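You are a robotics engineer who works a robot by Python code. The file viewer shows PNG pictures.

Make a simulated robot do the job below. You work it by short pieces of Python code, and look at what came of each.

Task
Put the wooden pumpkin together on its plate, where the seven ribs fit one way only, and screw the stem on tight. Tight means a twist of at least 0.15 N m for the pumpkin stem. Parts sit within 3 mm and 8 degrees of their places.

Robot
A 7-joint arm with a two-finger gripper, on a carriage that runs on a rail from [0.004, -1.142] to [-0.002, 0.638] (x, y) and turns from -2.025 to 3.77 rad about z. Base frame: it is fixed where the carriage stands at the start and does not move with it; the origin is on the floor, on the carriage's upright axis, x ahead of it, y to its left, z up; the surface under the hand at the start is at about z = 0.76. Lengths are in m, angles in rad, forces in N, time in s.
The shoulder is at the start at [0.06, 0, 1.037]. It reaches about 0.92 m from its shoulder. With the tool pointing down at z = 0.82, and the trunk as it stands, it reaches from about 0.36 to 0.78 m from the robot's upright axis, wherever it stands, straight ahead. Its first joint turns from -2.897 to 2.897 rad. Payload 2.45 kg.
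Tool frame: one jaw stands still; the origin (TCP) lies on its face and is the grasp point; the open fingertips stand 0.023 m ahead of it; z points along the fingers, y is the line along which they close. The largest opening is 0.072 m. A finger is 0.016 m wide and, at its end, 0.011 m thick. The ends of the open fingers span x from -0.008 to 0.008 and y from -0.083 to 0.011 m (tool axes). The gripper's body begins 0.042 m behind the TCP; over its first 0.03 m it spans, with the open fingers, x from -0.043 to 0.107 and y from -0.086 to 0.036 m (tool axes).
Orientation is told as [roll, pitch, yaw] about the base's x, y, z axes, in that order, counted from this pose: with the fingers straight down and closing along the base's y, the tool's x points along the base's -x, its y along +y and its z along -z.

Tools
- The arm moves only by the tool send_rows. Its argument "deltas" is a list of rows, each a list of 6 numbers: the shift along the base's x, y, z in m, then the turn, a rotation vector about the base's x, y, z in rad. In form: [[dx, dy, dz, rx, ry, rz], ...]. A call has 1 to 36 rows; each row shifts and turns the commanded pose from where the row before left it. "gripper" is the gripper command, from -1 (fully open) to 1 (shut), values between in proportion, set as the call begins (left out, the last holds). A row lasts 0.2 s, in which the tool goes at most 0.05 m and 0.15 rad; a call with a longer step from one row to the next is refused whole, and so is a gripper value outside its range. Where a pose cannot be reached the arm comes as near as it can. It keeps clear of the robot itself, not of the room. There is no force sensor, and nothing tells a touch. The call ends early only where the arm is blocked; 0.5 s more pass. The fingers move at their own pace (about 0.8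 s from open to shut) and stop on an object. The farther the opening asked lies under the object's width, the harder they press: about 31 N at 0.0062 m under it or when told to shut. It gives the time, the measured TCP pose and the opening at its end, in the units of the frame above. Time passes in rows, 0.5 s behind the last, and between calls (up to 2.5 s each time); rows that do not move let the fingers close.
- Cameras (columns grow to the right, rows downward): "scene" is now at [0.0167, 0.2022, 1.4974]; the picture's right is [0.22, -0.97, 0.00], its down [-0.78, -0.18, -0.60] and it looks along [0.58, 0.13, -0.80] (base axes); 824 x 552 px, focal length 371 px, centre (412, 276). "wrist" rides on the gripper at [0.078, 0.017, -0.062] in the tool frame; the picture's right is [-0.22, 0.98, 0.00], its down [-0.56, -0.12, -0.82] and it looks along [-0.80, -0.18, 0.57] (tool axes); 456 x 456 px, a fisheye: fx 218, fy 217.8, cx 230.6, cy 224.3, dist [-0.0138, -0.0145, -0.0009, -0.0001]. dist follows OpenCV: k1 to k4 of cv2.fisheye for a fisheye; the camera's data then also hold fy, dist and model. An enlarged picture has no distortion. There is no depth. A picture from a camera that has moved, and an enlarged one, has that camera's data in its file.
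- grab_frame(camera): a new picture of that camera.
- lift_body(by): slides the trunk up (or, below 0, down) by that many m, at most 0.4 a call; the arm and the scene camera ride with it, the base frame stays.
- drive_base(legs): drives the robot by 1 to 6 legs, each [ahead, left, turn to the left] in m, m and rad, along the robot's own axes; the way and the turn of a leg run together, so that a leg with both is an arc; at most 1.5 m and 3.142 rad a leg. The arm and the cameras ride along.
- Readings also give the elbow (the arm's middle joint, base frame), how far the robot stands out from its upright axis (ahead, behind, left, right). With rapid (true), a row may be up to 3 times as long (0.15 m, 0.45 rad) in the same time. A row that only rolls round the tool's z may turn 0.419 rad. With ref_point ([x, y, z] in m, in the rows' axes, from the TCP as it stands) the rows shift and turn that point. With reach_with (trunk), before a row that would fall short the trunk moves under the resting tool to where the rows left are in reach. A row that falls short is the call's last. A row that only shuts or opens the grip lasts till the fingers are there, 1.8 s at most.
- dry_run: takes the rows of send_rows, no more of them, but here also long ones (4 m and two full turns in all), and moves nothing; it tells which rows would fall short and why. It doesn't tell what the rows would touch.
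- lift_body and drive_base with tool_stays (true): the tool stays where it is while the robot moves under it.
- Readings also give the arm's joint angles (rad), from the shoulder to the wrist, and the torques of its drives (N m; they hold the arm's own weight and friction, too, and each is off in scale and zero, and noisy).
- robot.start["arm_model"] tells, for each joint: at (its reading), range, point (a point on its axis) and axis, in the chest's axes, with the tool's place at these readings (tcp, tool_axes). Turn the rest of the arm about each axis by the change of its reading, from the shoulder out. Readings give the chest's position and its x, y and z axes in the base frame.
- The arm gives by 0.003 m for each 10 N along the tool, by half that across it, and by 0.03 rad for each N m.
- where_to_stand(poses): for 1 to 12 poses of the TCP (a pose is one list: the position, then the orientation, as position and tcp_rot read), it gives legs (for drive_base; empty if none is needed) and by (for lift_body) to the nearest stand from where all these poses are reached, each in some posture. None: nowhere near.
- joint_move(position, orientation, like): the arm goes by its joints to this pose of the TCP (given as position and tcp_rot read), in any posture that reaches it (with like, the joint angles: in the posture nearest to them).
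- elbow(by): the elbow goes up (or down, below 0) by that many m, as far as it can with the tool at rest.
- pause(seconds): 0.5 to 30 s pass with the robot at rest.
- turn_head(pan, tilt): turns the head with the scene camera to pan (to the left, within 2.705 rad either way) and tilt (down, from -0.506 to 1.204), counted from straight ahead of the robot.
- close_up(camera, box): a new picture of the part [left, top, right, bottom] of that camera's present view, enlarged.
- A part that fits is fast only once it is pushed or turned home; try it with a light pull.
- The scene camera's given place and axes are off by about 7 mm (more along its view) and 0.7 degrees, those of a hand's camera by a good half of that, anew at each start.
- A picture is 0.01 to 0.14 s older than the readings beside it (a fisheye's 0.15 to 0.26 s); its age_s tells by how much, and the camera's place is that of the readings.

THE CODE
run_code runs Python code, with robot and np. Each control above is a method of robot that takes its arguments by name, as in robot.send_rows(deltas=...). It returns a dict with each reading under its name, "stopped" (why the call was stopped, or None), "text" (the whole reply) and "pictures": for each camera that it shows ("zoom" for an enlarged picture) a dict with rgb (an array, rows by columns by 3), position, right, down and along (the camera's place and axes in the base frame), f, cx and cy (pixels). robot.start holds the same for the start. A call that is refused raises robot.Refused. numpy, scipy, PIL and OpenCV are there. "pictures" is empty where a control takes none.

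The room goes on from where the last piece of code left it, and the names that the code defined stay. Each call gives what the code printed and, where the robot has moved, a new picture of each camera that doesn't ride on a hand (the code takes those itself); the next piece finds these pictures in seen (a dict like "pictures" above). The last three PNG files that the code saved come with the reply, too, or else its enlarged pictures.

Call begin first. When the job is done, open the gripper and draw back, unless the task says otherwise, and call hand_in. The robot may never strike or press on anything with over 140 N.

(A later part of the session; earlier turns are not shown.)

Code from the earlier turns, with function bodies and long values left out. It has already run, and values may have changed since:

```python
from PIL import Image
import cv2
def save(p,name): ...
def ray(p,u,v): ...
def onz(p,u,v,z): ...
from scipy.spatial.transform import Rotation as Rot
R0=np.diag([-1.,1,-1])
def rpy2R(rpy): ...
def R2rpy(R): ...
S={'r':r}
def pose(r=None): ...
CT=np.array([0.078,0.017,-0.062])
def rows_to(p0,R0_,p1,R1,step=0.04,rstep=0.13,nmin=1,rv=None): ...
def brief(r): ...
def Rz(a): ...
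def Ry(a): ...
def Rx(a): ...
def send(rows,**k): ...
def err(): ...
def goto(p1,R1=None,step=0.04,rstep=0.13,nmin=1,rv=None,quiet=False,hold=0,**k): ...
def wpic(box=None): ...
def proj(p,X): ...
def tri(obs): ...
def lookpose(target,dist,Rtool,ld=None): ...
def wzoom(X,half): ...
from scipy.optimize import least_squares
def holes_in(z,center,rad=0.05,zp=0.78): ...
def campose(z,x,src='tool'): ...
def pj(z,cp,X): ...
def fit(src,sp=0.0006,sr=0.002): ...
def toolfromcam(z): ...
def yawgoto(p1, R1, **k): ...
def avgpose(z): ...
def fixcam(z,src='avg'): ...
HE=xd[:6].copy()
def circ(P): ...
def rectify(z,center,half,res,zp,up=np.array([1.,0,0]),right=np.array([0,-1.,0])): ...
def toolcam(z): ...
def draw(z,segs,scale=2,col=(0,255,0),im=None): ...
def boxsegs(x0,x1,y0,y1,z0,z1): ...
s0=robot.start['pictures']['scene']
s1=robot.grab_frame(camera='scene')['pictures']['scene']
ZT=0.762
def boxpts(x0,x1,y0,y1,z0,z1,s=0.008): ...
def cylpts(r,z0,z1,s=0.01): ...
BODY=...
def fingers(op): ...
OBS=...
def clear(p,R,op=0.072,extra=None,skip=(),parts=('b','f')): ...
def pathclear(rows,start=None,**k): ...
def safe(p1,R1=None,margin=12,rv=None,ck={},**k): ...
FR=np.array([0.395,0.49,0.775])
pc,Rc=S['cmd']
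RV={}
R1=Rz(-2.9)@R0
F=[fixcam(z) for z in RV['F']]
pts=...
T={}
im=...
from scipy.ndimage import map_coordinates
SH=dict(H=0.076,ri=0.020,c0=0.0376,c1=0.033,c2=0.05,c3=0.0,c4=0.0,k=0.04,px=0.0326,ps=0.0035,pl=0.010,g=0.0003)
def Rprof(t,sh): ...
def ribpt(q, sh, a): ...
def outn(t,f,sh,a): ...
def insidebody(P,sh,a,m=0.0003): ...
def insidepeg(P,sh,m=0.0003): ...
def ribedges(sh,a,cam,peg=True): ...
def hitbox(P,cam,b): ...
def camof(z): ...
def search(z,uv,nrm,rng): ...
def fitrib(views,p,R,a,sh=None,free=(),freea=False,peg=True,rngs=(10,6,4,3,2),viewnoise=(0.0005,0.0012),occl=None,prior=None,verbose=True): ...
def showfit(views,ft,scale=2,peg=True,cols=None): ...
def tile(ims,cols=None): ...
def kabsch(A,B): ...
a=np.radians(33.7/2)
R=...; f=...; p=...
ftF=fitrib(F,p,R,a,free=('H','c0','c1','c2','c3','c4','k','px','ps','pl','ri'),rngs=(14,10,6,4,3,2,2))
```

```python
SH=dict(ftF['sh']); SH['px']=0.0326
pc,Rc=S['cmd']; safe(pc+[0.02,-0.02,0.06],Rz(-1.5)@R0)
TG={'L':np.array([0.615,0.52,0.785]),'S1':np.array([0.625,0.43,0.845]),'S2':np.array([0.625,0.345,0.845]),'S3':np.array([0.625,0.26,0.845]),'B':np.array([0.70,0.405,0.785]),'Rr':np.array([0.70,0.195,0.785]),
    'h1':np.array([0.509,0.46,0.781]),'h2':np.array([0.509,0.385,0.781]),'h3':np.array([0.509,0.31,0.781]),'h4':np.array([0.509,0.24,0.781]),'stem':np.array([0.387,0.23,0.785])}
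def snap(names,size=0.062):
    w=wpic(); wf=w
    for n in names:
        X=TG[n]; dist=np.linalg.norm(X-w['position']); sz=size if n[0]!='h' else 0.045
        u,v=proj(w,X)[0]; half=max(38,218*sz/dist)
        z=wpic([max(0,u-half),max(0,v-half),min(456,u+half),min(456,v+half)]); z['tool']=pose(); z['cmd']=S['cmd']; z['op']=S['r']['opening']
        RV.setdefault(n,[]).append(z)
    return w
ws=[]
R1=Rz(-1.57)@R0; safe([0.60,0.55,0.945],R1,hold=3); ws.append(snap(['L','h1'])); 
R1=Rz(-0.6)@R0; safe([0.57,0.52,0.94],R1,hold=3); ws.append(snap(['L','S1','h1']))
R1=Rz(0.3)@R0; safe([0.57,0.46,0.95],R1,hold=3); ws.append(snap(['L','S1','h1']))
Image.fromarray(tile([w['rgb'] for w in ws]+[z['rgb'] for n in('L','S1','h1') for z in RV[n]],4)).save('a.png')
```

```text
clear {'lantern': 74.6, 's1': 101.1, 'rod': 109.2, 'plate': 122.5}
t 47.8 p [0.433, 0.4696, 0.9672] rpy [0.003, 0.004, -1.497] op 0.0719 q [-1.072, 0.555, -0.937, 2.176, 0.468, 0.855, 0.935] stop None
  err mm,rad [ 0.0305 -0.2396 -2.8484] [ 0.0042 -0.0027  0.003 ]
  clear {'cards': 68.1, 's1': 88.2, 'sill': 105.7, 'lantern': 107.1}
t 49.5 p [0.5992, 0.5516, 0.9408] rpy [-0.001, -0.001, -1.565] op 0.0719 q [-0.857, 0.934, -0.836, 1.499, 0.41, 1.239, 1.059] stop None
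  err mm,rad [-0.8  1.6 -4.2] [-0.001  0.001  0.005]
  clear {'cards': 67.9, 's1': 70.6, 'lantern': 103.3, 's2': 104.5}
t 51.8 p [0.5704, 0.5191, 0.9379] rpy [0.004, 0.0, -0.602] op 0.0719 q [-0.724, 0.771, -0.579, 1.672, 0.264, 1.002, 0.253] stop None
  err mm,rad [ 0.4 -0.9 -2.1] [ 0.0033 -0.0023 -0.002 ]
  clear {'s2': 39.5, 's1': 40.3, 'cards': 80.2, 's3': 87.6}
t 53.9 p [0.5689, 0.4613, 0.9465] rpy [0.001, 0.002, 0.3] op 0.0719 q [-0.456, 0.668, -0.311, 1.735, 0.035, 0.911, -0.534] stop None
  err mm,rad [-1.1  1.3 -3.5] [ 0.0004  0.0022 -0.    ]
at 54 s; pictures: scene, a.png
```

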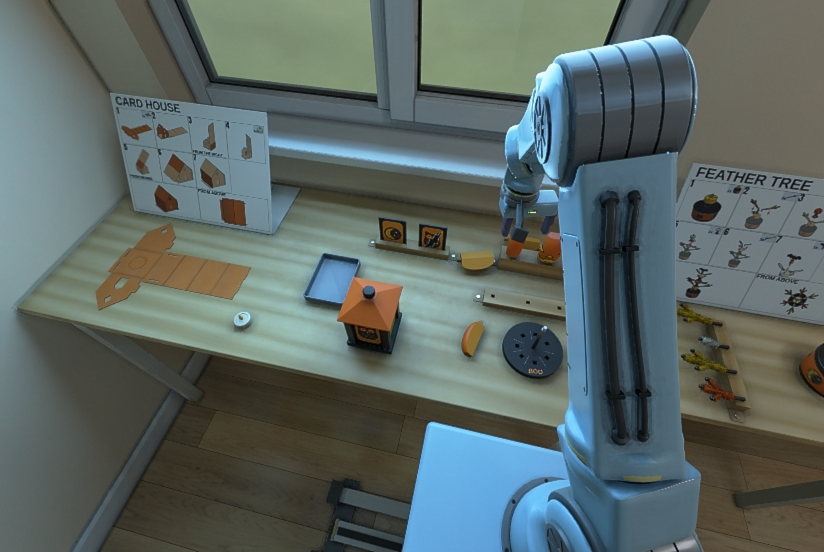

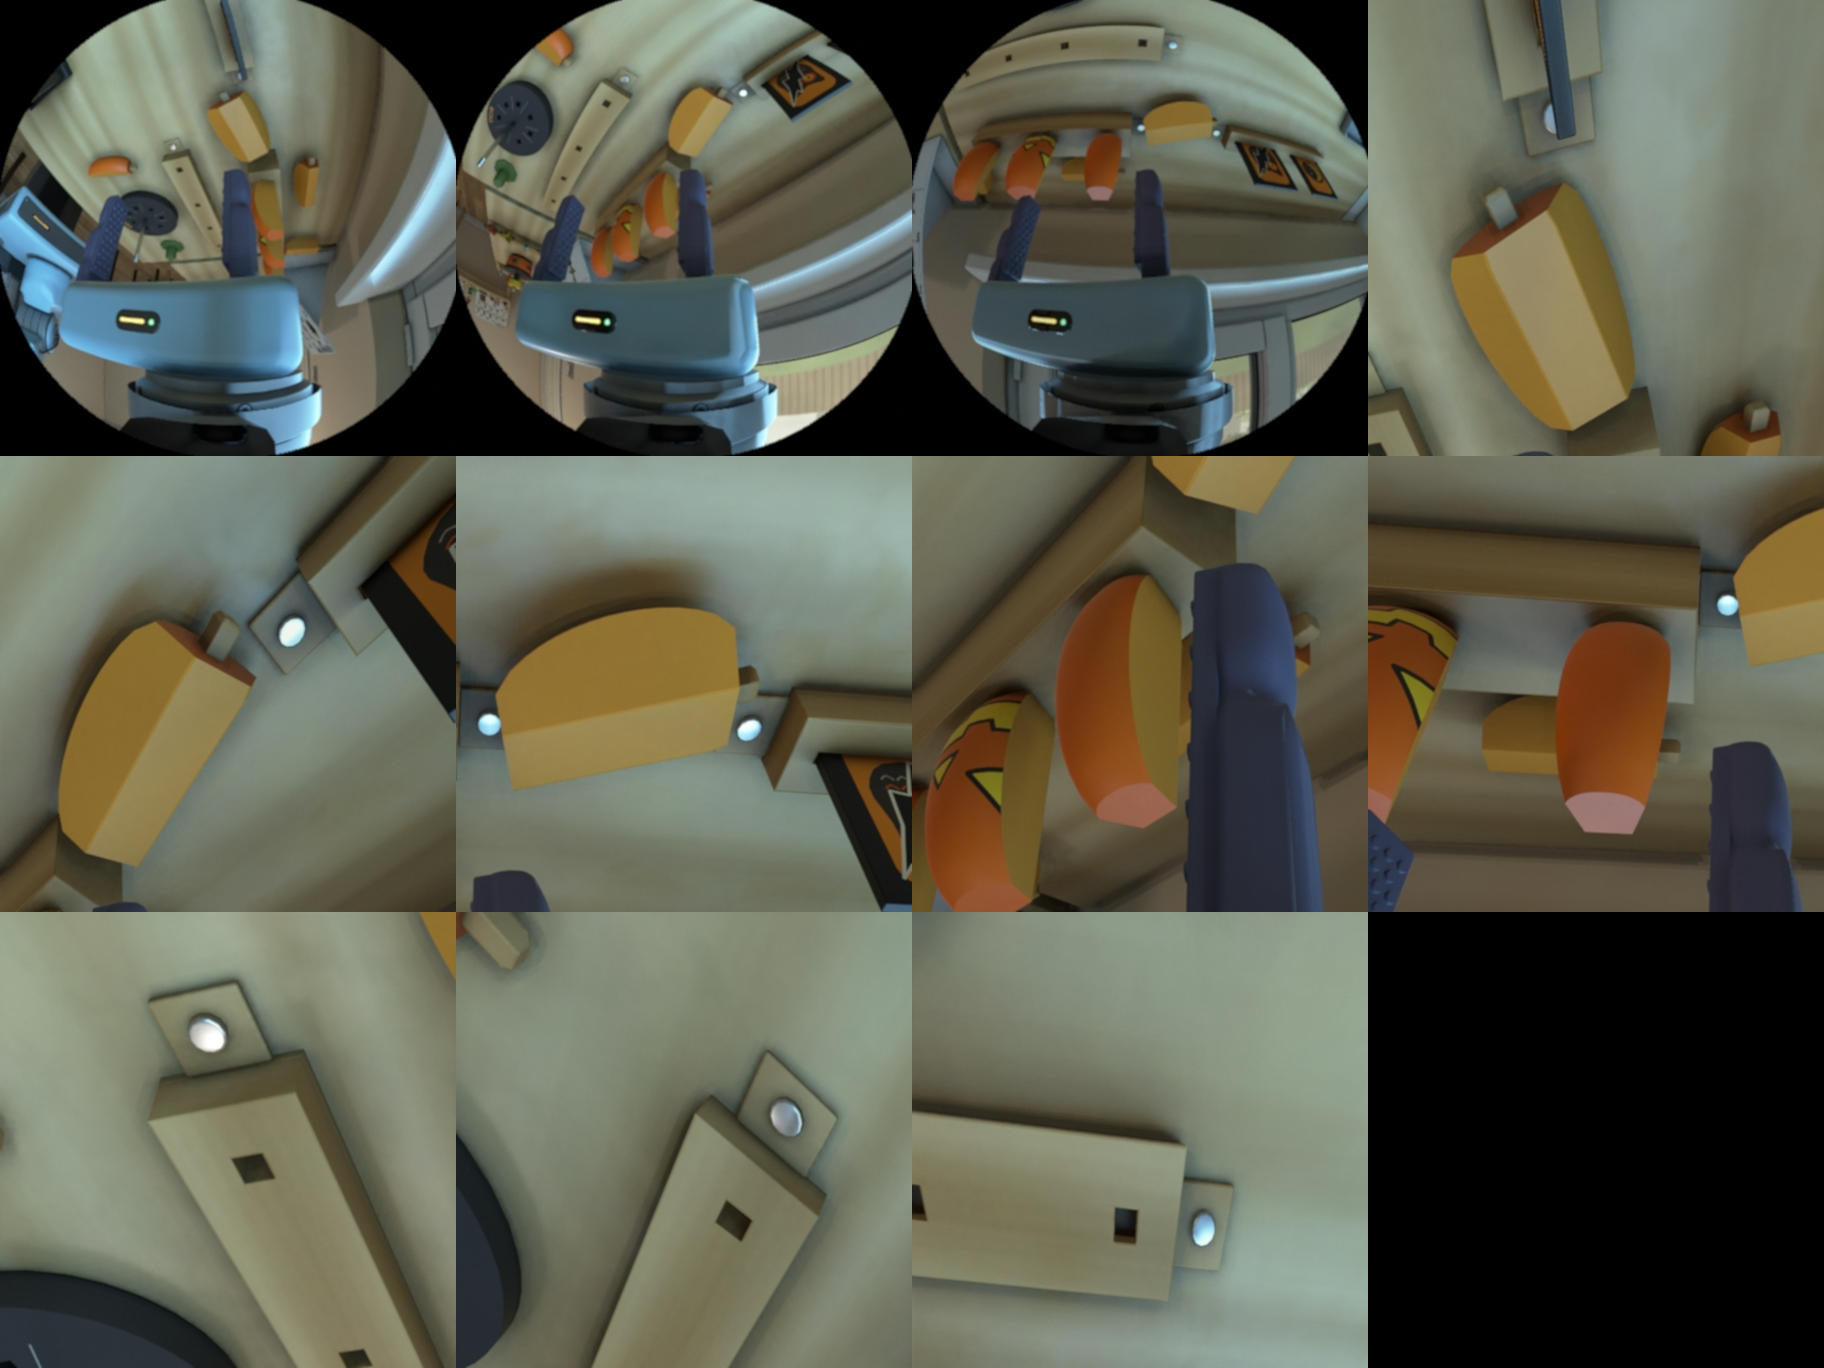

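```python
ws=[]
R1=Rz(-1.3)@R0; safe([0.675,0.46,0.975],R1,hold=3); ws.append(snap(['B','S1','S2']))
R1=Rz(-1.3)@R0; safe([0.675,0.27,0.975],R1,hold=3); ws.append(snap(['Rr','S3']))
R1=Rz(0)@R0; safe([0.63,0.20,0.97],R1,hold=3); ws.append(snap(['Rr','S3']))
R1=Rz(1.3)@R0; safe([0.675,0.17,0.985],R1,hold=3); ws.append(snap(['Rr','S3']))
R1=Rz(1.3)@R0; safe([0.675,0.33,0.975],R1,hold=3); ws.append(snap(['B','S2','S1']))
R1=Rz(0.0)@Ry(0.3)@R0; safe([0.66,0.39,0.96],R1,hold=3); ws.append(snap(['B','S2']))
Image.fromarray(tile([z['rgb'] for n in('B','Rr') for z in RV[n]],3)).save('a.png')
Image.fromarray(tile([z['rgb'] for n in('S1','S2','S3') for z in RV[n]],4)).save('b.png')
```

```text
clear {'s2': 40.3, 's1': 43.9, 'sill': 53.8, 'wall': 80.0}
t 57.2 p [0.6737, 0.4595, 0.9725] rpy [-0.001, -0.001, -1.3] op 0.0719 q [-0.571, 0.955, -0.75, 1.241, 0.244, 1.403, 0.698] stop None
  err mm,rad [-1.3 -0.5 -2.5] [-0.0012  0.0007 -0.    ]
  clear {'sill': 53.8, 'board': 60.4, 's1': 64.0, 's2': 64.0}
t 58.9 p [0.6748, 0.27, 0.9721] rpy [-0.001, 0.001, -1.298] op 0.0719 q [-0.269, 0.927, -0.728, 1.292, 0.237, 1.361, 0.405] stop None
  err mm,rad [-0.2 -0.  -2.9] [0.0007 0.0012 0.002 ]
NOT MOVING {'board': -18.0, 'sill': 55.5, 's3': 60.0, 'wall': 82.1} every row is in reach
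Traceback (most recent call last):
  File "code21", line 4, in <module>
    R1=Rz(0)@R0; safe([0.63,0.20,0.97],R1,hold=3); ws.append(snap(['Rr','S3']))
                 ~~~~^^^^^^^^^^^^^^^^^^^^^^^^^^^^
  File "code17", line 41, in safe
    print('NOT MOVING',c,t); raise RuntimeError('unsafe')
                             ^^^^^^^^^^^^^^^^^^^^^^^^^^^^
RuntimeError: unsafe
at 59 s; pictures: scene, 107_zoom.png, 111_zoom.png, 112_zoom.png
```

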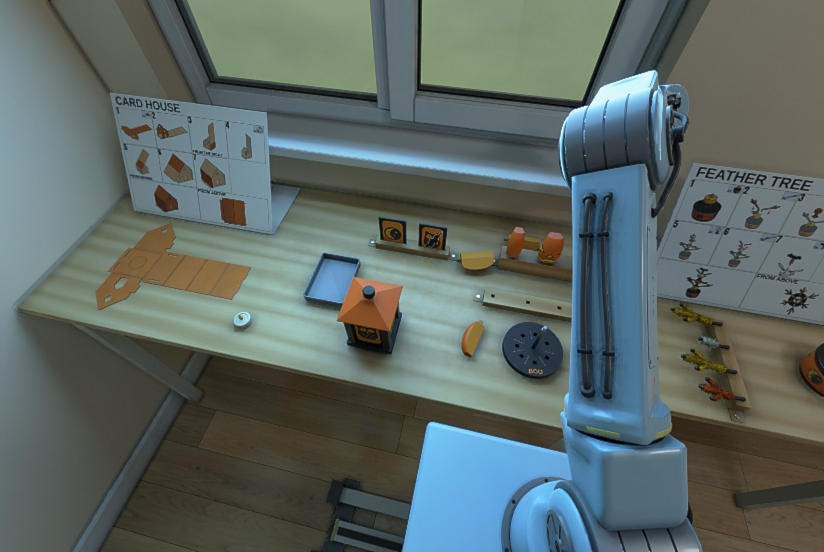

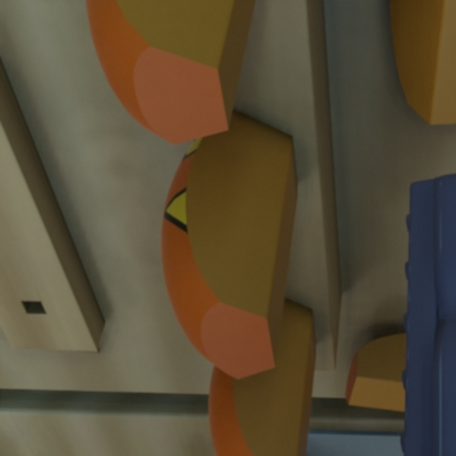

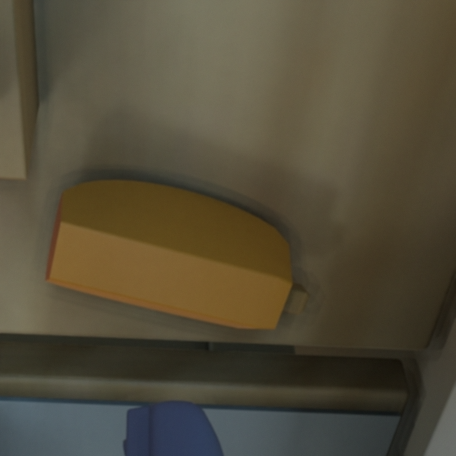

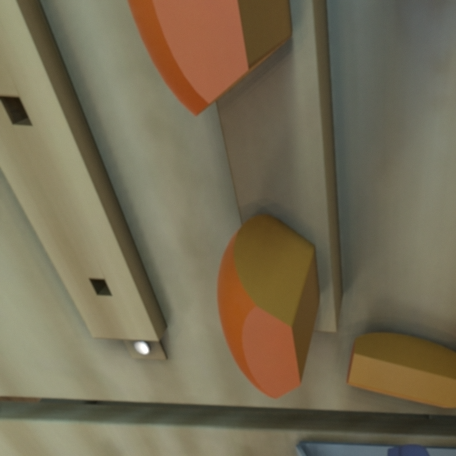

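```python
for n,a,b in [('board TL',(527,141),(694,162)),('board BL',(497,269),(640,293))]:
    X,res=tri([(s0,*a),(s1,*b)]); print(n,X-[0.01,0.001,0.001],res)
R1=Rz(-0.3)@R0; safe([0.635,0.26,0.975],R1,hold=3); ws.append(snap(['Rr','S3']))
R1=Rz(1.3)@R0; safe([0.675,0.33,0.975],R1,hold=3); ws.append(snap(['B','S2','S1']))
R1=Rz(0.0)@Ry(0.3)@R0; safe([0.66,0.39,0.96],R1,hold=3); ws.append(snap(['B','S2']))
Image.fromarray(tile([z['rgb'] for n in('B','Rr') for z in RV[n]],3)).save('a.png')
Image.fromarray(tile([z['rgb'] for n in('S1','S2','S3') for z in RV[n]],4)).save('b.png')
print({n:len(v) for n,v in RV.items()})
```

```text
board TL [0.7509 0.1193 1.0305] [0.21 0.21]
board BL [0.5993 0.1223 0.7727] [0.44 0.44]
  clear {'board': 22.6, 'sill': 56.0, 's3': 64.0, 's2': 77.2}
t 61.2 p [0.6357, 0.2605, 0.9731] rpy [0.002, -0.001, -0.297] op 0.0719 q [-0.154, 0.77, -0.468, 1.48, 0.075, 1.154, -0.436] stop None
  err mm,rad [ 0.7  0.5 -1.9] [ 0.0016 -0.0015  0.003 ]
NOT MOVING {'sill': 7.0, 'board': 25.5, 'wall': 50.6, 's3': 64.0} every row is in reach
Traceback (most recent call last):
  File "code22", line 4, in <module>
    R1=Rz(1.3)@R0; safe([0.675,0.33,0.975],R1,hold=3); ws.append(snap(['B','S2','S1']))
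                   ~~~~^^^^^^^^^^^^^^^^^^^^^^^^^^^^^^
  File "code17", line 41, in safe
    print('NOT MOVING',c,t); raise RuntimeError('unsafe')
                             ^^^^^^^^^^^^^^^^^^^^^^^^^^^^
RuntimeError: unsafe
at 61 s; pictures: scene, 118_zoom.png, 119_zoom.png
```

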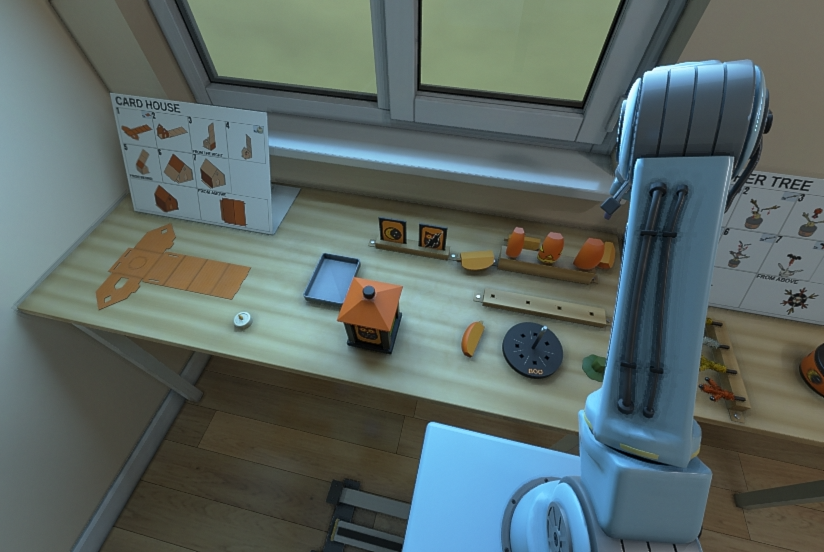

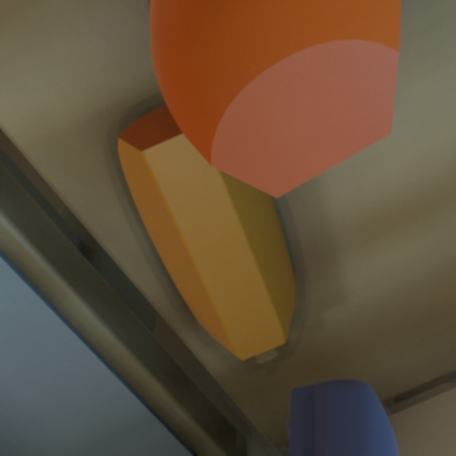

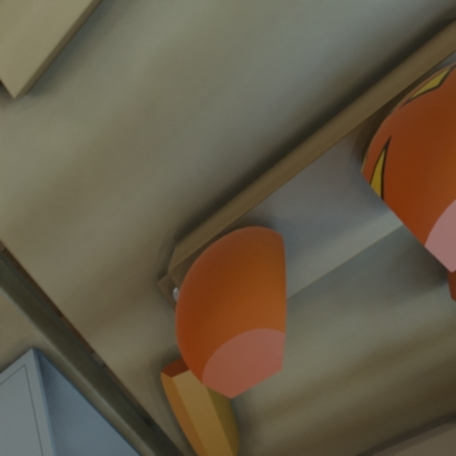

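```python
del OBS['board']
for i in range(6):
    x0=0.595+i*0.026; OBS['board%d'%i]=(x0,0.85,-0.35,0.127,ZT,0.7727+(x0+0.026-0.595)*1.70)
R1=Rz(1.57)@R0; safe([0.65,0.33,0.99],R1,hold=3); ws.append(snap(['B','S2','S1']))
R1=Rz(0.0)@Ry(0.3)@R0; safe([0.66,0.39,0.97],R1,hold=3); ws.append(snap(['B','S2']))
R1=Rz(0.0)@Ry(0.3)@R0; safe([0.65,0.225,0.97],R1,hold=3); ws.append(snap(['Rr','S3']))
Image.fromarray(tile([z['rgb'] for n in('B','Rr') for z in RV[n]],3)).save('a.png')
Image.fromarray(tile([z['rgb'] for n in('S1','S2','S3') for z in RV[n]],4)).save('b.png')
print({n:len(v) for n,v in RV.items()})
```

```text
clear {'sill': 22.6, 'board4': 62.7, 's3': 64.5, 'board3': 66.5}
t 64.9 p [0.6512, 0.3299, 0.9865] rpy [0.002, -0.002, 1.572] op 0.0719 q [0.019, 0.733, 0.019, 1.415, -0.333, 1.168, -1.894] stop None
  err mm,rad [ 1.2 -0.1 -3.5] [0.002 0.002 0.002]
  clear {'sill': 16.5, 'wall': 27.1, 's2': 61.3, 's3': 61.6}
t 68.2 p [0.6601, 0.3901, 0.9679] rpy [0.0, 0.297, 0.003] op 0.0719 q [-0.25, 0.956, -0.356, 1.089, -0.243, 1.735, -0.628] stop None
  err mm,rad [ 0.1  0.1 -2.1] [ 0.    -0.003  0.003]
  clear {'board4': 12.6, 'board5': 16.8, 'board3': 24.5, 'wall': 28.1}
t 69.9 p [0.6485, 0.2248, 0.9689] rpy [0.002, 0.297, 0.004] op 0.0719 q [-0.014, 0.949, -0.387, 1.107, -0.283, 1.71, -0.867] stop None
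  err mm,rad [-1.5 -0.2 -1.1] [ 0.0019 -0.003   0.0034]
{'F': 4, 'L': 3, 'h1': 3, 'S1': 4, 'B': 3, 'S2': 3, 'Rr': 3, 'S3': 3}
at 70 s; pictures: scene, a.png, b.png
```

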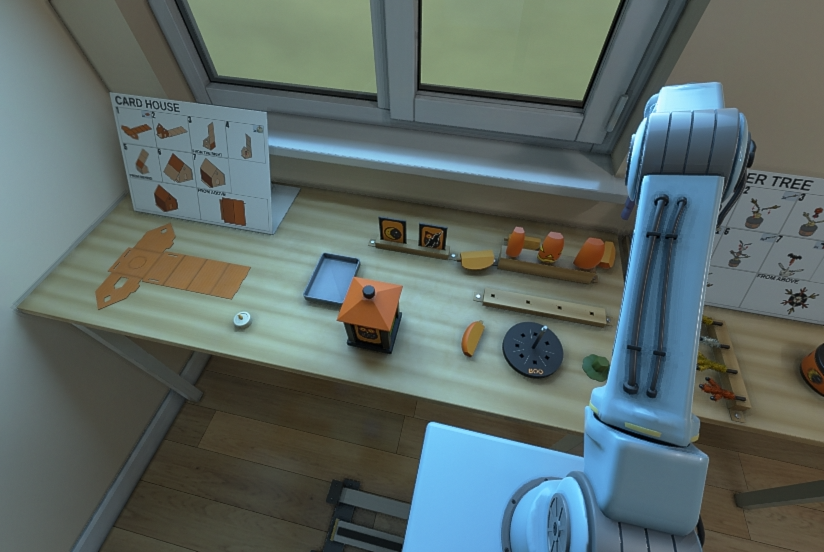

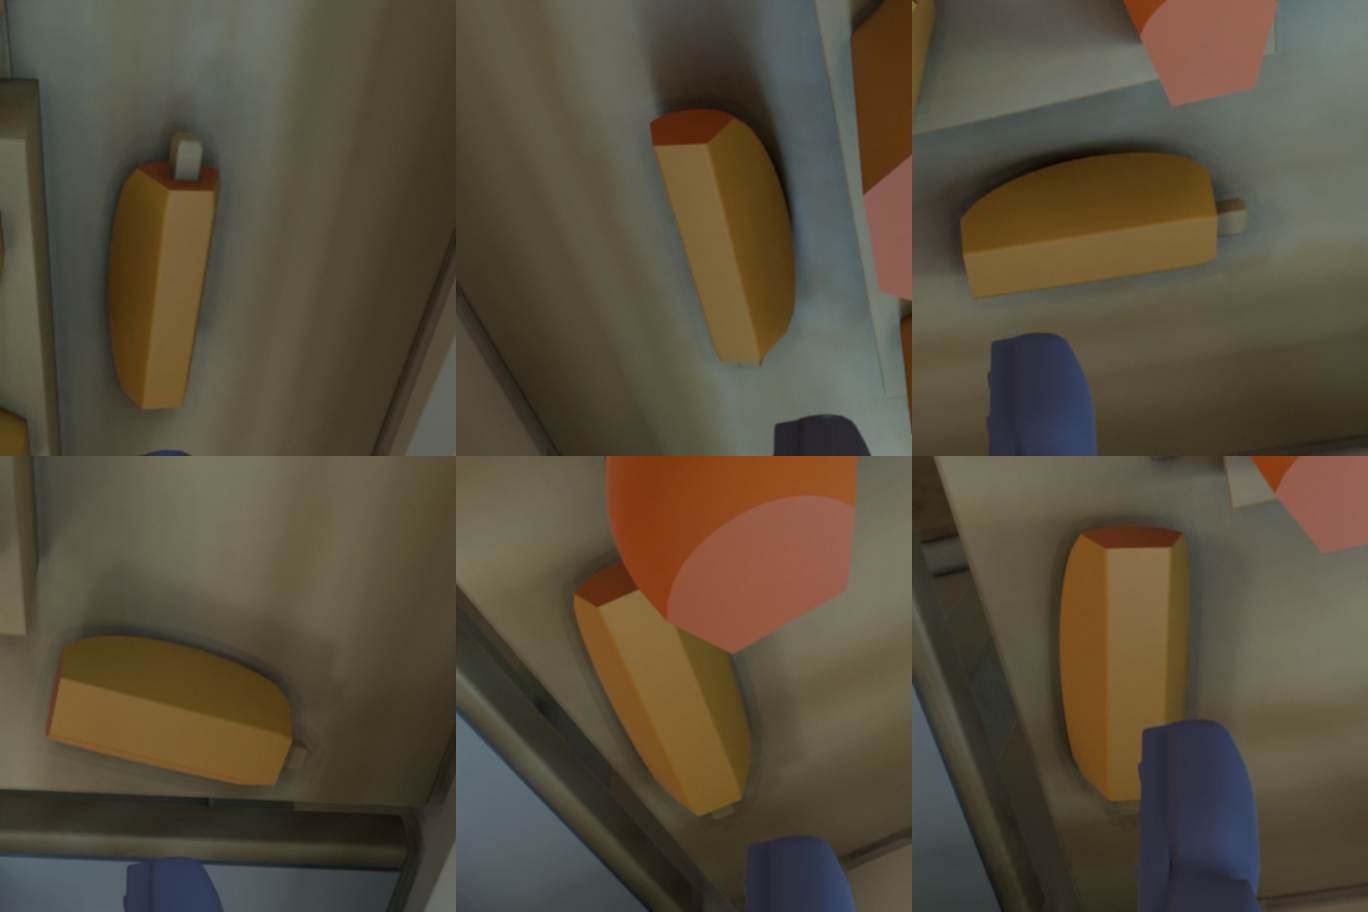

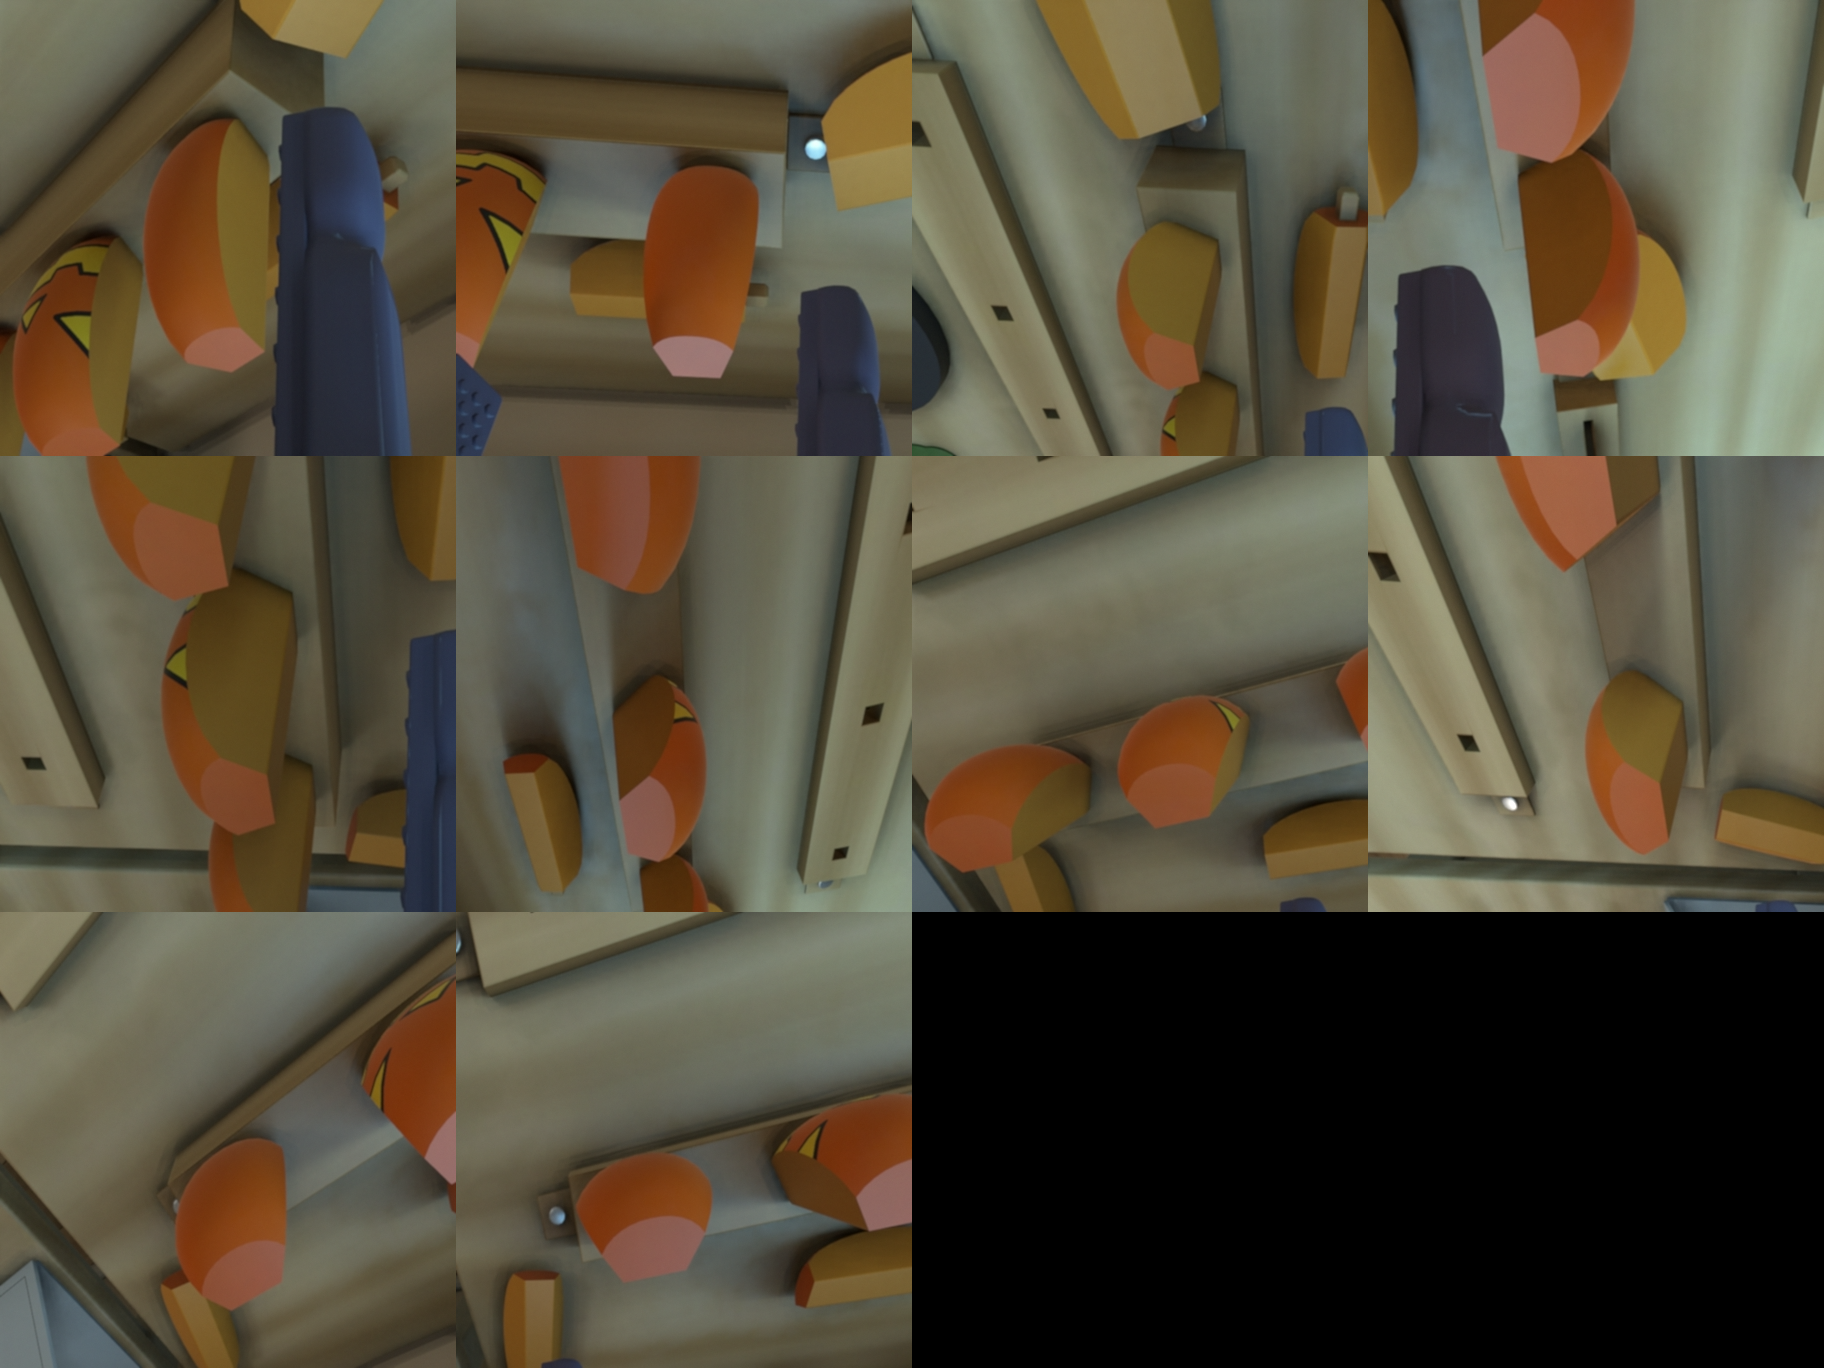

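```python
def fingeroccl(z,W):
    p,R=z['avg']; Wt=(W-p)@R; cam=CT+HE[:3]; op=z.get('op',0.072)
    return hitbox(Wt,cam,(-.009,.009,-.0008,.0135,-.045,.024))|hitbox(Wt,cam,(-.009,.009,-op-.0135,-op+.0008,-.045,.024))|hitbox(Wt,cam,(-.043,.03,-.09,.04,-.1,-.040))
VW={n:[fixcam(z) for z in RV[n]] for n in RV}
clk={'B':dict(b=[[(0,169,191),(1,304,363),(2,305,214)],[(0,216,191),(1,266,361),(2,305,260)]],t=[[(0,143,408),(1,253,144),(2,52,253)],[(0,183,406),(1,198,146),(2,61,298)]]),
'Rr':dict(b=[[(0,292,284),(1,286,343)],[(0,277,327),(1,244,360),(2,198,344)]],t=[[(0,62,223),(2,260,91)],[(0,50,277),(1,142,151),(2,195,92)]]),
'L':dict(b=[[(0,115,252),(1,199,204),(2,283,234)],[(0,180,211),(1,254,226),(2,271,291)]],t=[[(0,205,429),(1,87,396),(2,48,281)],[(0,264,395),(1,137,410),(2,58,334)]])}
FT={'F':ftF}
for n,c in clk.items():
    P={k:[tri([(VW[n][i],u,v) for i,u,v in l]) for l in c[k]] for k in 'bt'}
    b=[x[0] for x in P['b']];t=[x[0] for x in P['t']]
    wd=(np.linalg.norm(b[0]-b[1])+np.linalg.norm(t[0]-t[1]))/2
    ez=(t[0]+t[1]-b[0]-b[1]); ez/=np.linalg.norm(ez); ey=b[0]-b[1]+t[0]-t[1]; ey-=ez*(ey@ez); ey/=np.linalg.norm(ey); ex=np.cross(ey,ez)
    if ex[2]>0: ex,ey=-ex,-ey
    a=np.arcsin((wd/2+0.0003)/SH['ri']); R=np.c_[ex,ey,ez]; p=(b[0]+b[1])/2-ex*SH['ri']*np.cos(a)
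    print(n,'inner width',wd,np.degrees(2*a),[x[1].max() for k in 'bt' for x in P[k]])
    FT[n]=fitrib(VW[n],p,R,a,freea=True,free=('ri','k'),occl=fingeroccl,rngs=(12,8,5,3,2,2)); print(FT[n]['p'],FT[n]['R'].T)
Image.fromarray(np.vstack([showfit(VW[n],FT[n],scale=1,cols=3) for n in clk])).save('a.png')
clk2={'S1':[[(0,233,372),(1,216,376),(2,287,381)],[(0,264,351),(1,264,378),(2,282,344)]],'S2':[[(0,274,367),(2,245,372)],[(0,267,319),(2,298,361)]],'S3':[[(1,232,398),(2,169,370)],[(1,283,368),(2,230,358)]]}
for n,c in clk2.items():
    t=[tri([(VW[n][i],u,v) for i,u,v in l])[0] for l in c]; wd=np.linalg.norm(t[0]-t[1]); a=np.arcsin((wd/2+0.0003)/SH['ri'])
    R=Rz(np.pi); p=(t[0]+t[1])/2-R@[SH['ri']*np.cos(a),0,SH['H']]
    print(n,'inner width',wd,np.degrees(2*a))
    FT[n]=fitrib(VW[n],p,R,a,freea=True,free=('ri','k'),peg=False,occl=fingeroccl,rngs=(12,8,5,3,2,2)); print(FT[n]['p'],FT[n]['R'].T)
Image.fromarray(np.vstack([showfit(VW[n],FT[n],scale=1,cols=4,peg=False) for n in clk2])).save('b.png')
```

```text
B inner width 0.015617150323394738 40.889079367333814 [np.float64(0.97), np.float64(0.55), np.float64(0.46), np.float64(0.54)]
n 347 rms 0.37 width 42.68 +- 0.11 {'ri': np.float64(0.02284), 'k': np.float64(0.08754)} sd mm [0.35 0.35 0.42] rad [0.0029 0.0033 0.0012]
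[0.6972 0.4373 0.8158] [[-0.2399 -0.0437 -0.9698]
 [ 0.9692 -0.0673 -0.2367]
 [-0.0549 -0.9968  0.0585]]
Rr inner width 0.016989927640953344 44.52725566911719 [np.float64(0.58), np.float64(1.88), np.float64(0.98), np.float64(1.35)]
n 322 rms 0.44 width 47.64 +- 0.12 {'ri': np.float64(0.02194), 'k': np.float64(0.07375)} sd mm [0.35 0.37 0.48] rad [0.0019 0.0034 0.0017]
[0.7267 0.1949 0.8137] [[-0.1028 -0.2226 -0.9695]
 [-0.2216 -0.945   0.2405]
 [-0.9697  0.2395  0.0479]]
L inner width 0.025674071023683312 68.93187110260268 [np.float64(1.08), np.float64(0.57), np.float64(0.69), np.float64(1.54)]
n 367 rms 0.4 width 70.98 +- 0.18 {'ri': np.float64(0.02247), 'k': np.float64(0.08632)} sd mm [0.34 0.33 0.42] rad [0.0026 0.0029 0.0013]
[0.6034 0.5497 0.814 ] [[-0.2348 -0.1282 -0.9636]
 [ 0.9383  0.2292 -0.2591]
 [ 0.2541 -0.9649  0.0664]]
S1 inner width 0.014535401474230237 38.05243910111676
n 308 rms 0.37 width 39.56 +- 0.15 {'ri': np.float64(0.0227), 'k': np.float64(0.09544)} sd mm [0.32 0.33 0.36] rad [0.0016 0.0013 0.0028]
[0.6561 0.4288 0.8062] [[-1.      0.003   0.0029]
 [-0.003  -1.      0.0049]
 [ 0.003   0.0049  1.    ]]
S2 inner width 0.02049466521663862 54.0471594164723
n 256 rms 0.38 width 57.98 +- 0.27 {'ri': np.float64(0.02267), 'k': np.float64(0.08843)} sd mm [0.36 0.37 0.46] rad [0.0019 0.0013 0.0023]
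[0.657  0.3493 0.8065] [[-1.     -0.0041  0.0022]
 [ 0.0041 -1.      0.0035]
 [ 0.0022  0.0035  1.    ]]
S3 inner width 0.02328353508656341 61.918259061595236
n 195 rms 0.33 width 63.53 +- 0.3 {'ri': np.float64(0.02269), 'k': np.float64(0.0866)} sd mm [0.38 0.39 0.68] rad [0.0027 0.0019 0.0034]
[0.6566 0.2631 0.8072] [[-1.      0.0033  0.0039]
 [-0.0033 -1.      0.0065]
 [ 0.004   0.0065  1.    ]]
at 70 s; pictures: a.png, b.png
```

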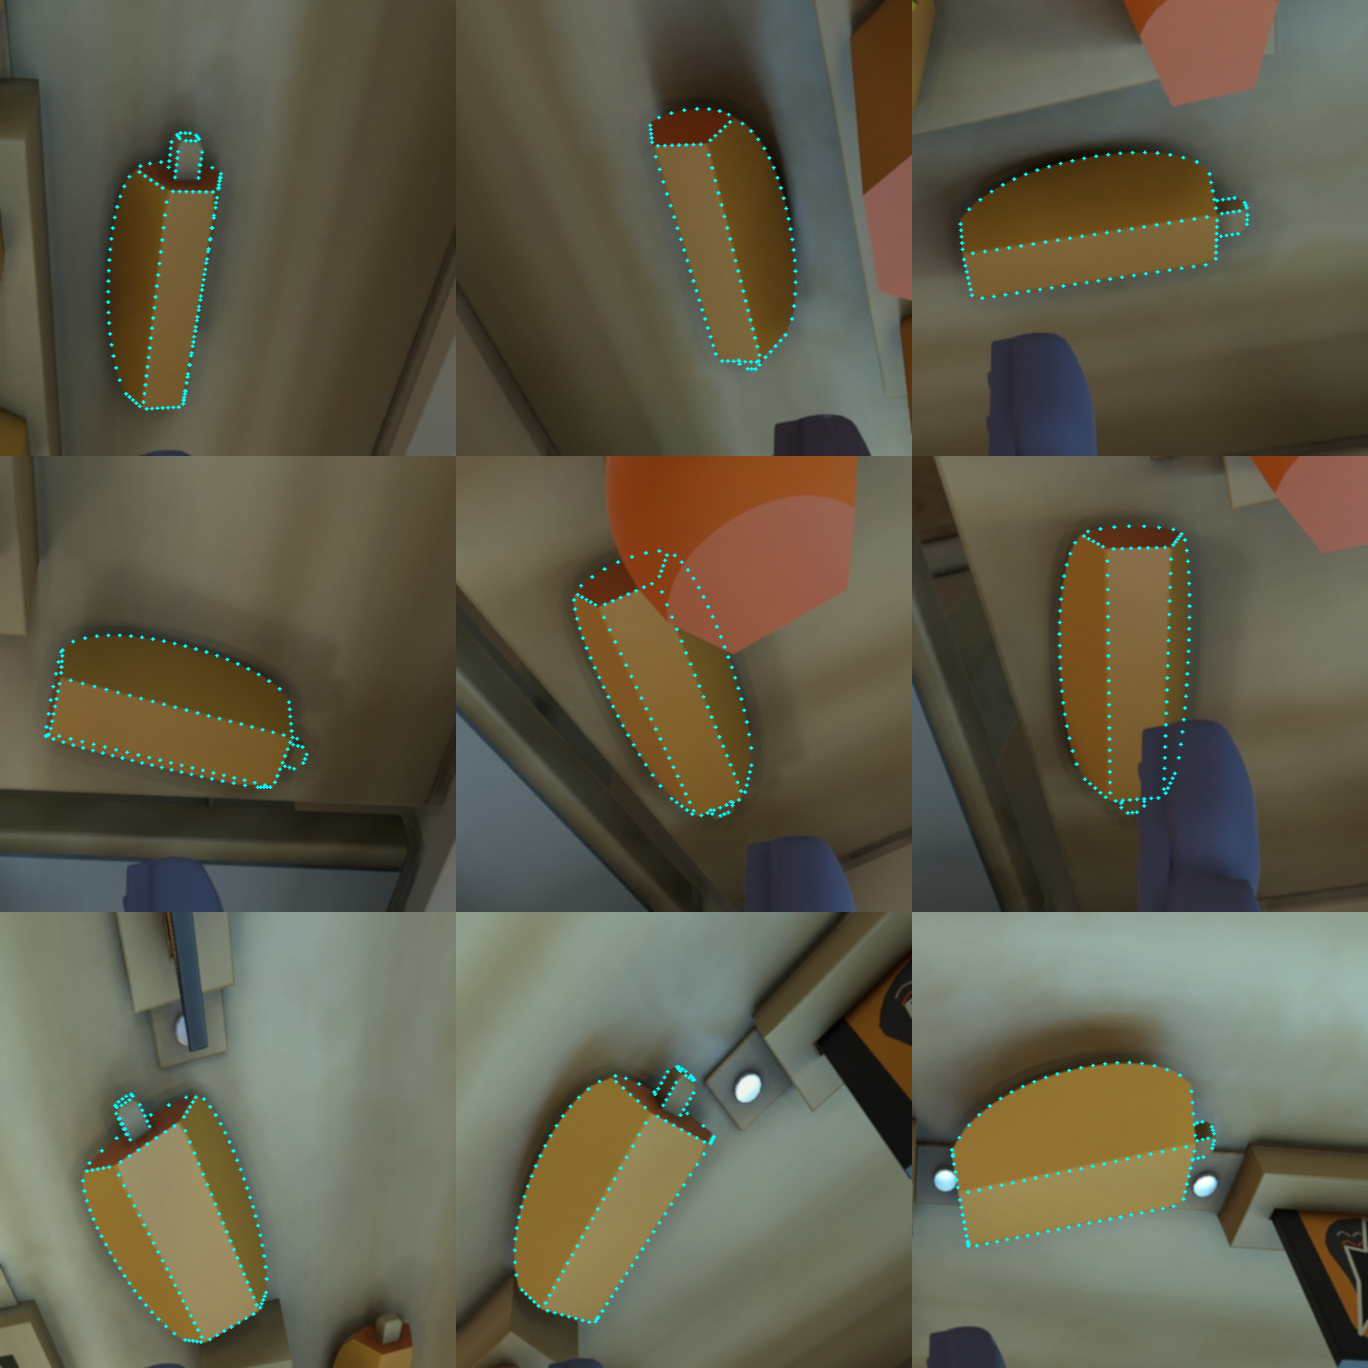

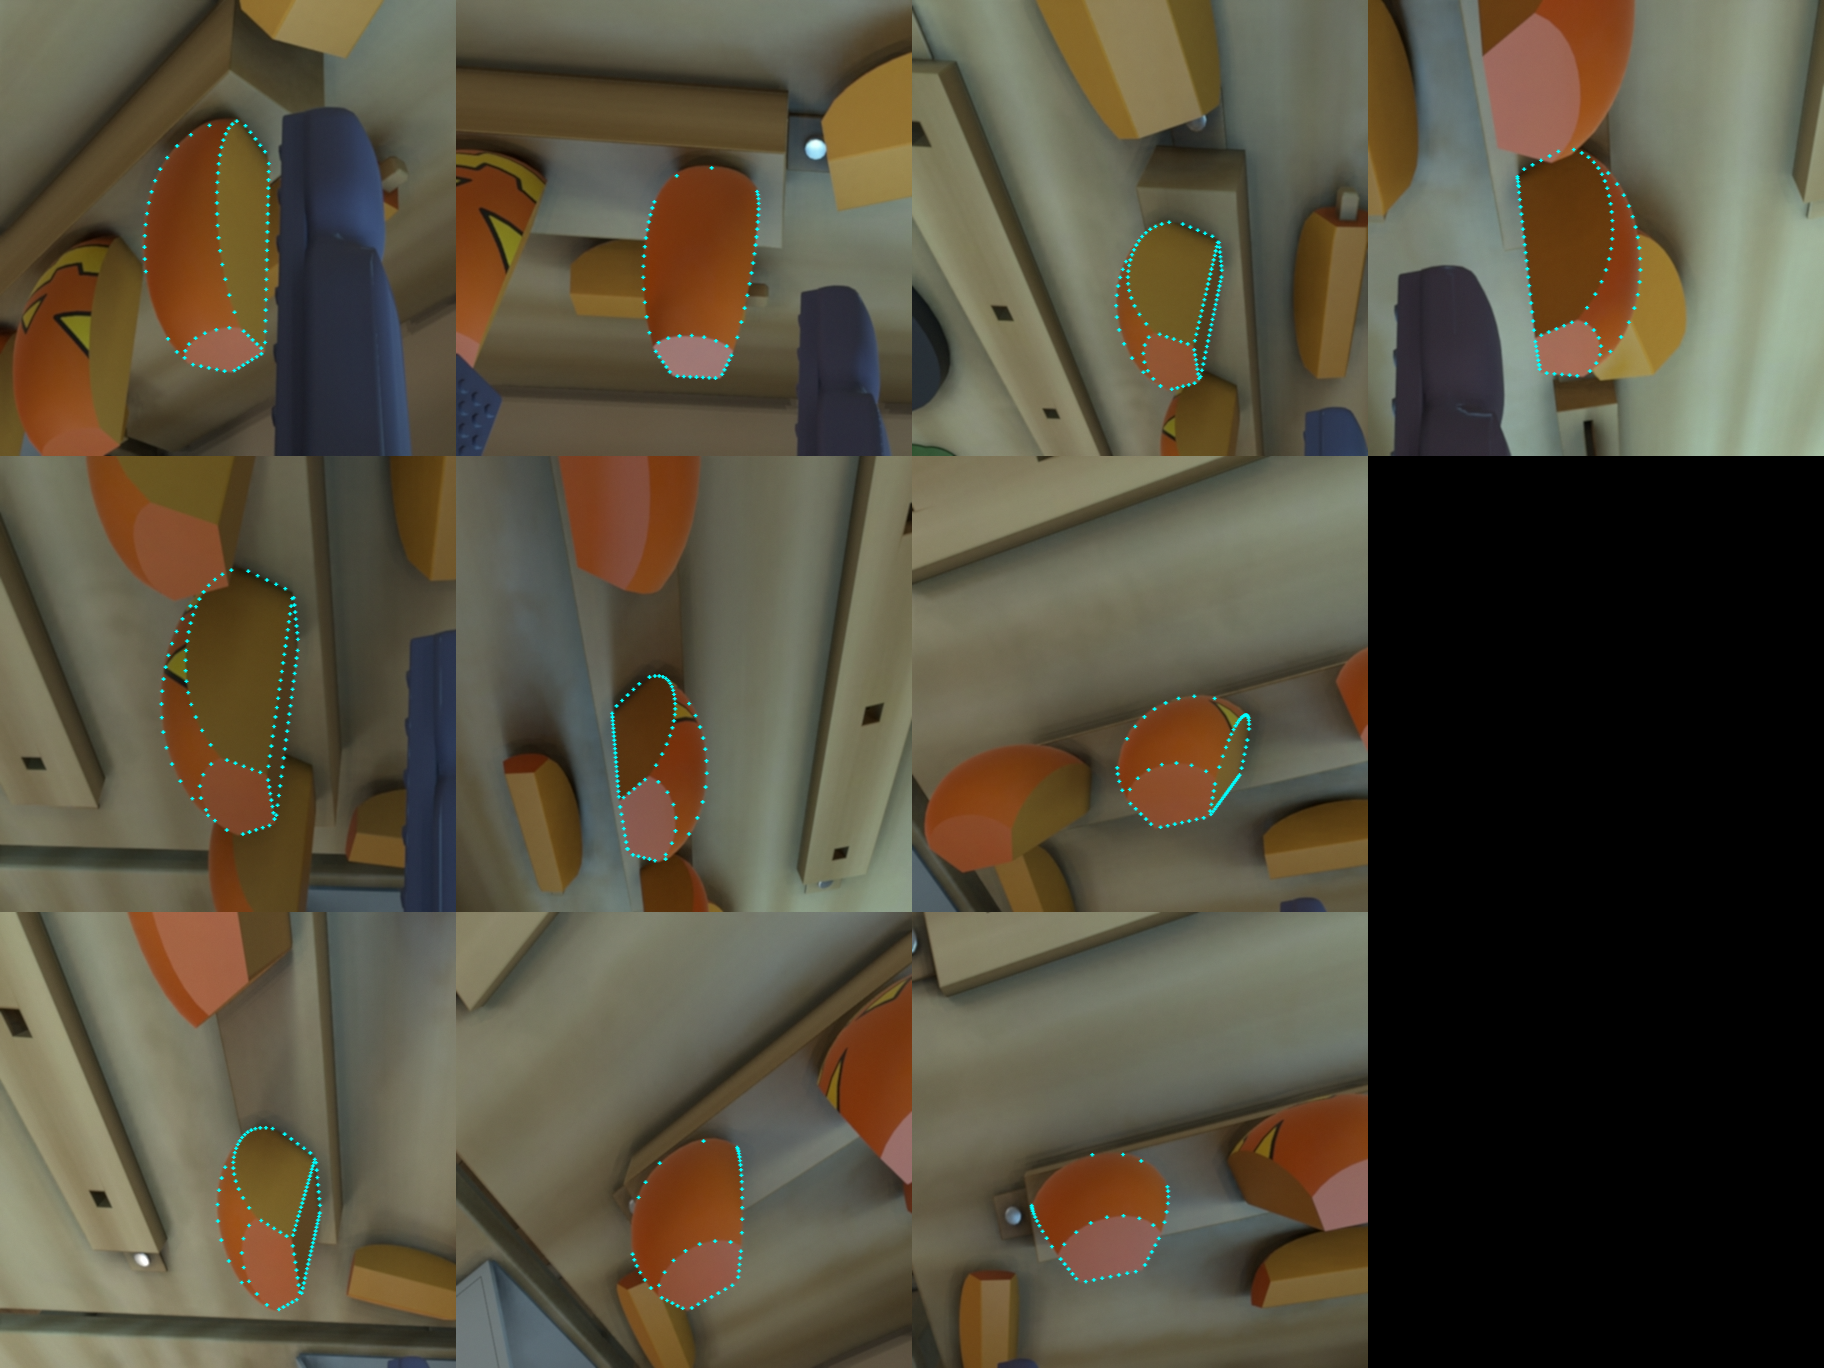

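```python
SLOT={'S2':0,'Rr':1,'L':2,'F':3,'S3':4,'S1':5,'B':6}
safe([0.55,0.28,1.0],Rz(0)@R0)
R1=Rz(np.pi/2)@Rx(0.6)@R0; print(R1)
safe([0.42,0.50,1.10],R1,hold=3)
z=wpic([55,175,155,290]); tz=toolcam(z)
a=np.arange(-0.03,0.03,0.0001); b=np.arange(-0.05,0.03,0.0001)
X=np.stack(np.broadcast_arrays(a[None,:],-0.0719,b[:,None]),-1); uv=proj(tz,X.reshape(-1,3)).reshape(len(b),len(a),2).astype(np.float32)
im=cv2.remap(z['rgb'],uv[...,0],uv[...,1],cv2.INTER_CUBIC); im=np.clip(im.astype(float)*1.6,0,255).astype(np.uint8)
for x in(-0.008,0.008): im[:,int((x+0.03)/0.0001)]=(0,255,0)
for x in(0.023,0,-0.023): im[int((x+0.05)/0.0001),:]=(0,255,0)
Image.fromarray(im).save('a.png')
s=robot.grab_frame(camera='scene')['pictures']['scene']; u,v=proj(s,pose()[0])[0]
zs=robot.close_up(camera='scene',box=[int(u-70),int(v-55),int(u+70),int(v+40)])['pictures']['zoom']; save(zs,'b.png')
```

```text
clear {'board4': 27.6, 'board5': 37.9, 'board3': 43.4, 'board2': 52.3}
t 71.0 p [0.5481, 0.2789, 0.9971] rpy [-0.001, -0.002, 0.002] op 0.0719 q [-0.18, 0.534, -0.403, 1.819, 0.01, 0.983, -0.621] stop None
  err mm,rad [-1.9 -1.1 -2.9] [-0.001 -0.002  0.002]
[[-0.     -0.8253 -0.5646]
 [-1.      0.      0.    ]
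 [ 0.      0.5646 -0.8253]]
  clear {'s3': 101.9, 's2': 106.3, 'board4': 139.8, 'board2': 140.1}
t 74.3 p [0.4204, 0.5001, 1.0981] rpy [0.596, 0.002, 1.573] op 0.0719 q [-0.246, 0.421, 0.131, 1.73, -0.45, 1.888, -1.845] stop None
  err mm,rad [ 0.4  0.1 -1.9] [-0.002  -0.004   0.0022]
at 74 s; pictures: scene, a.png, b.png
```

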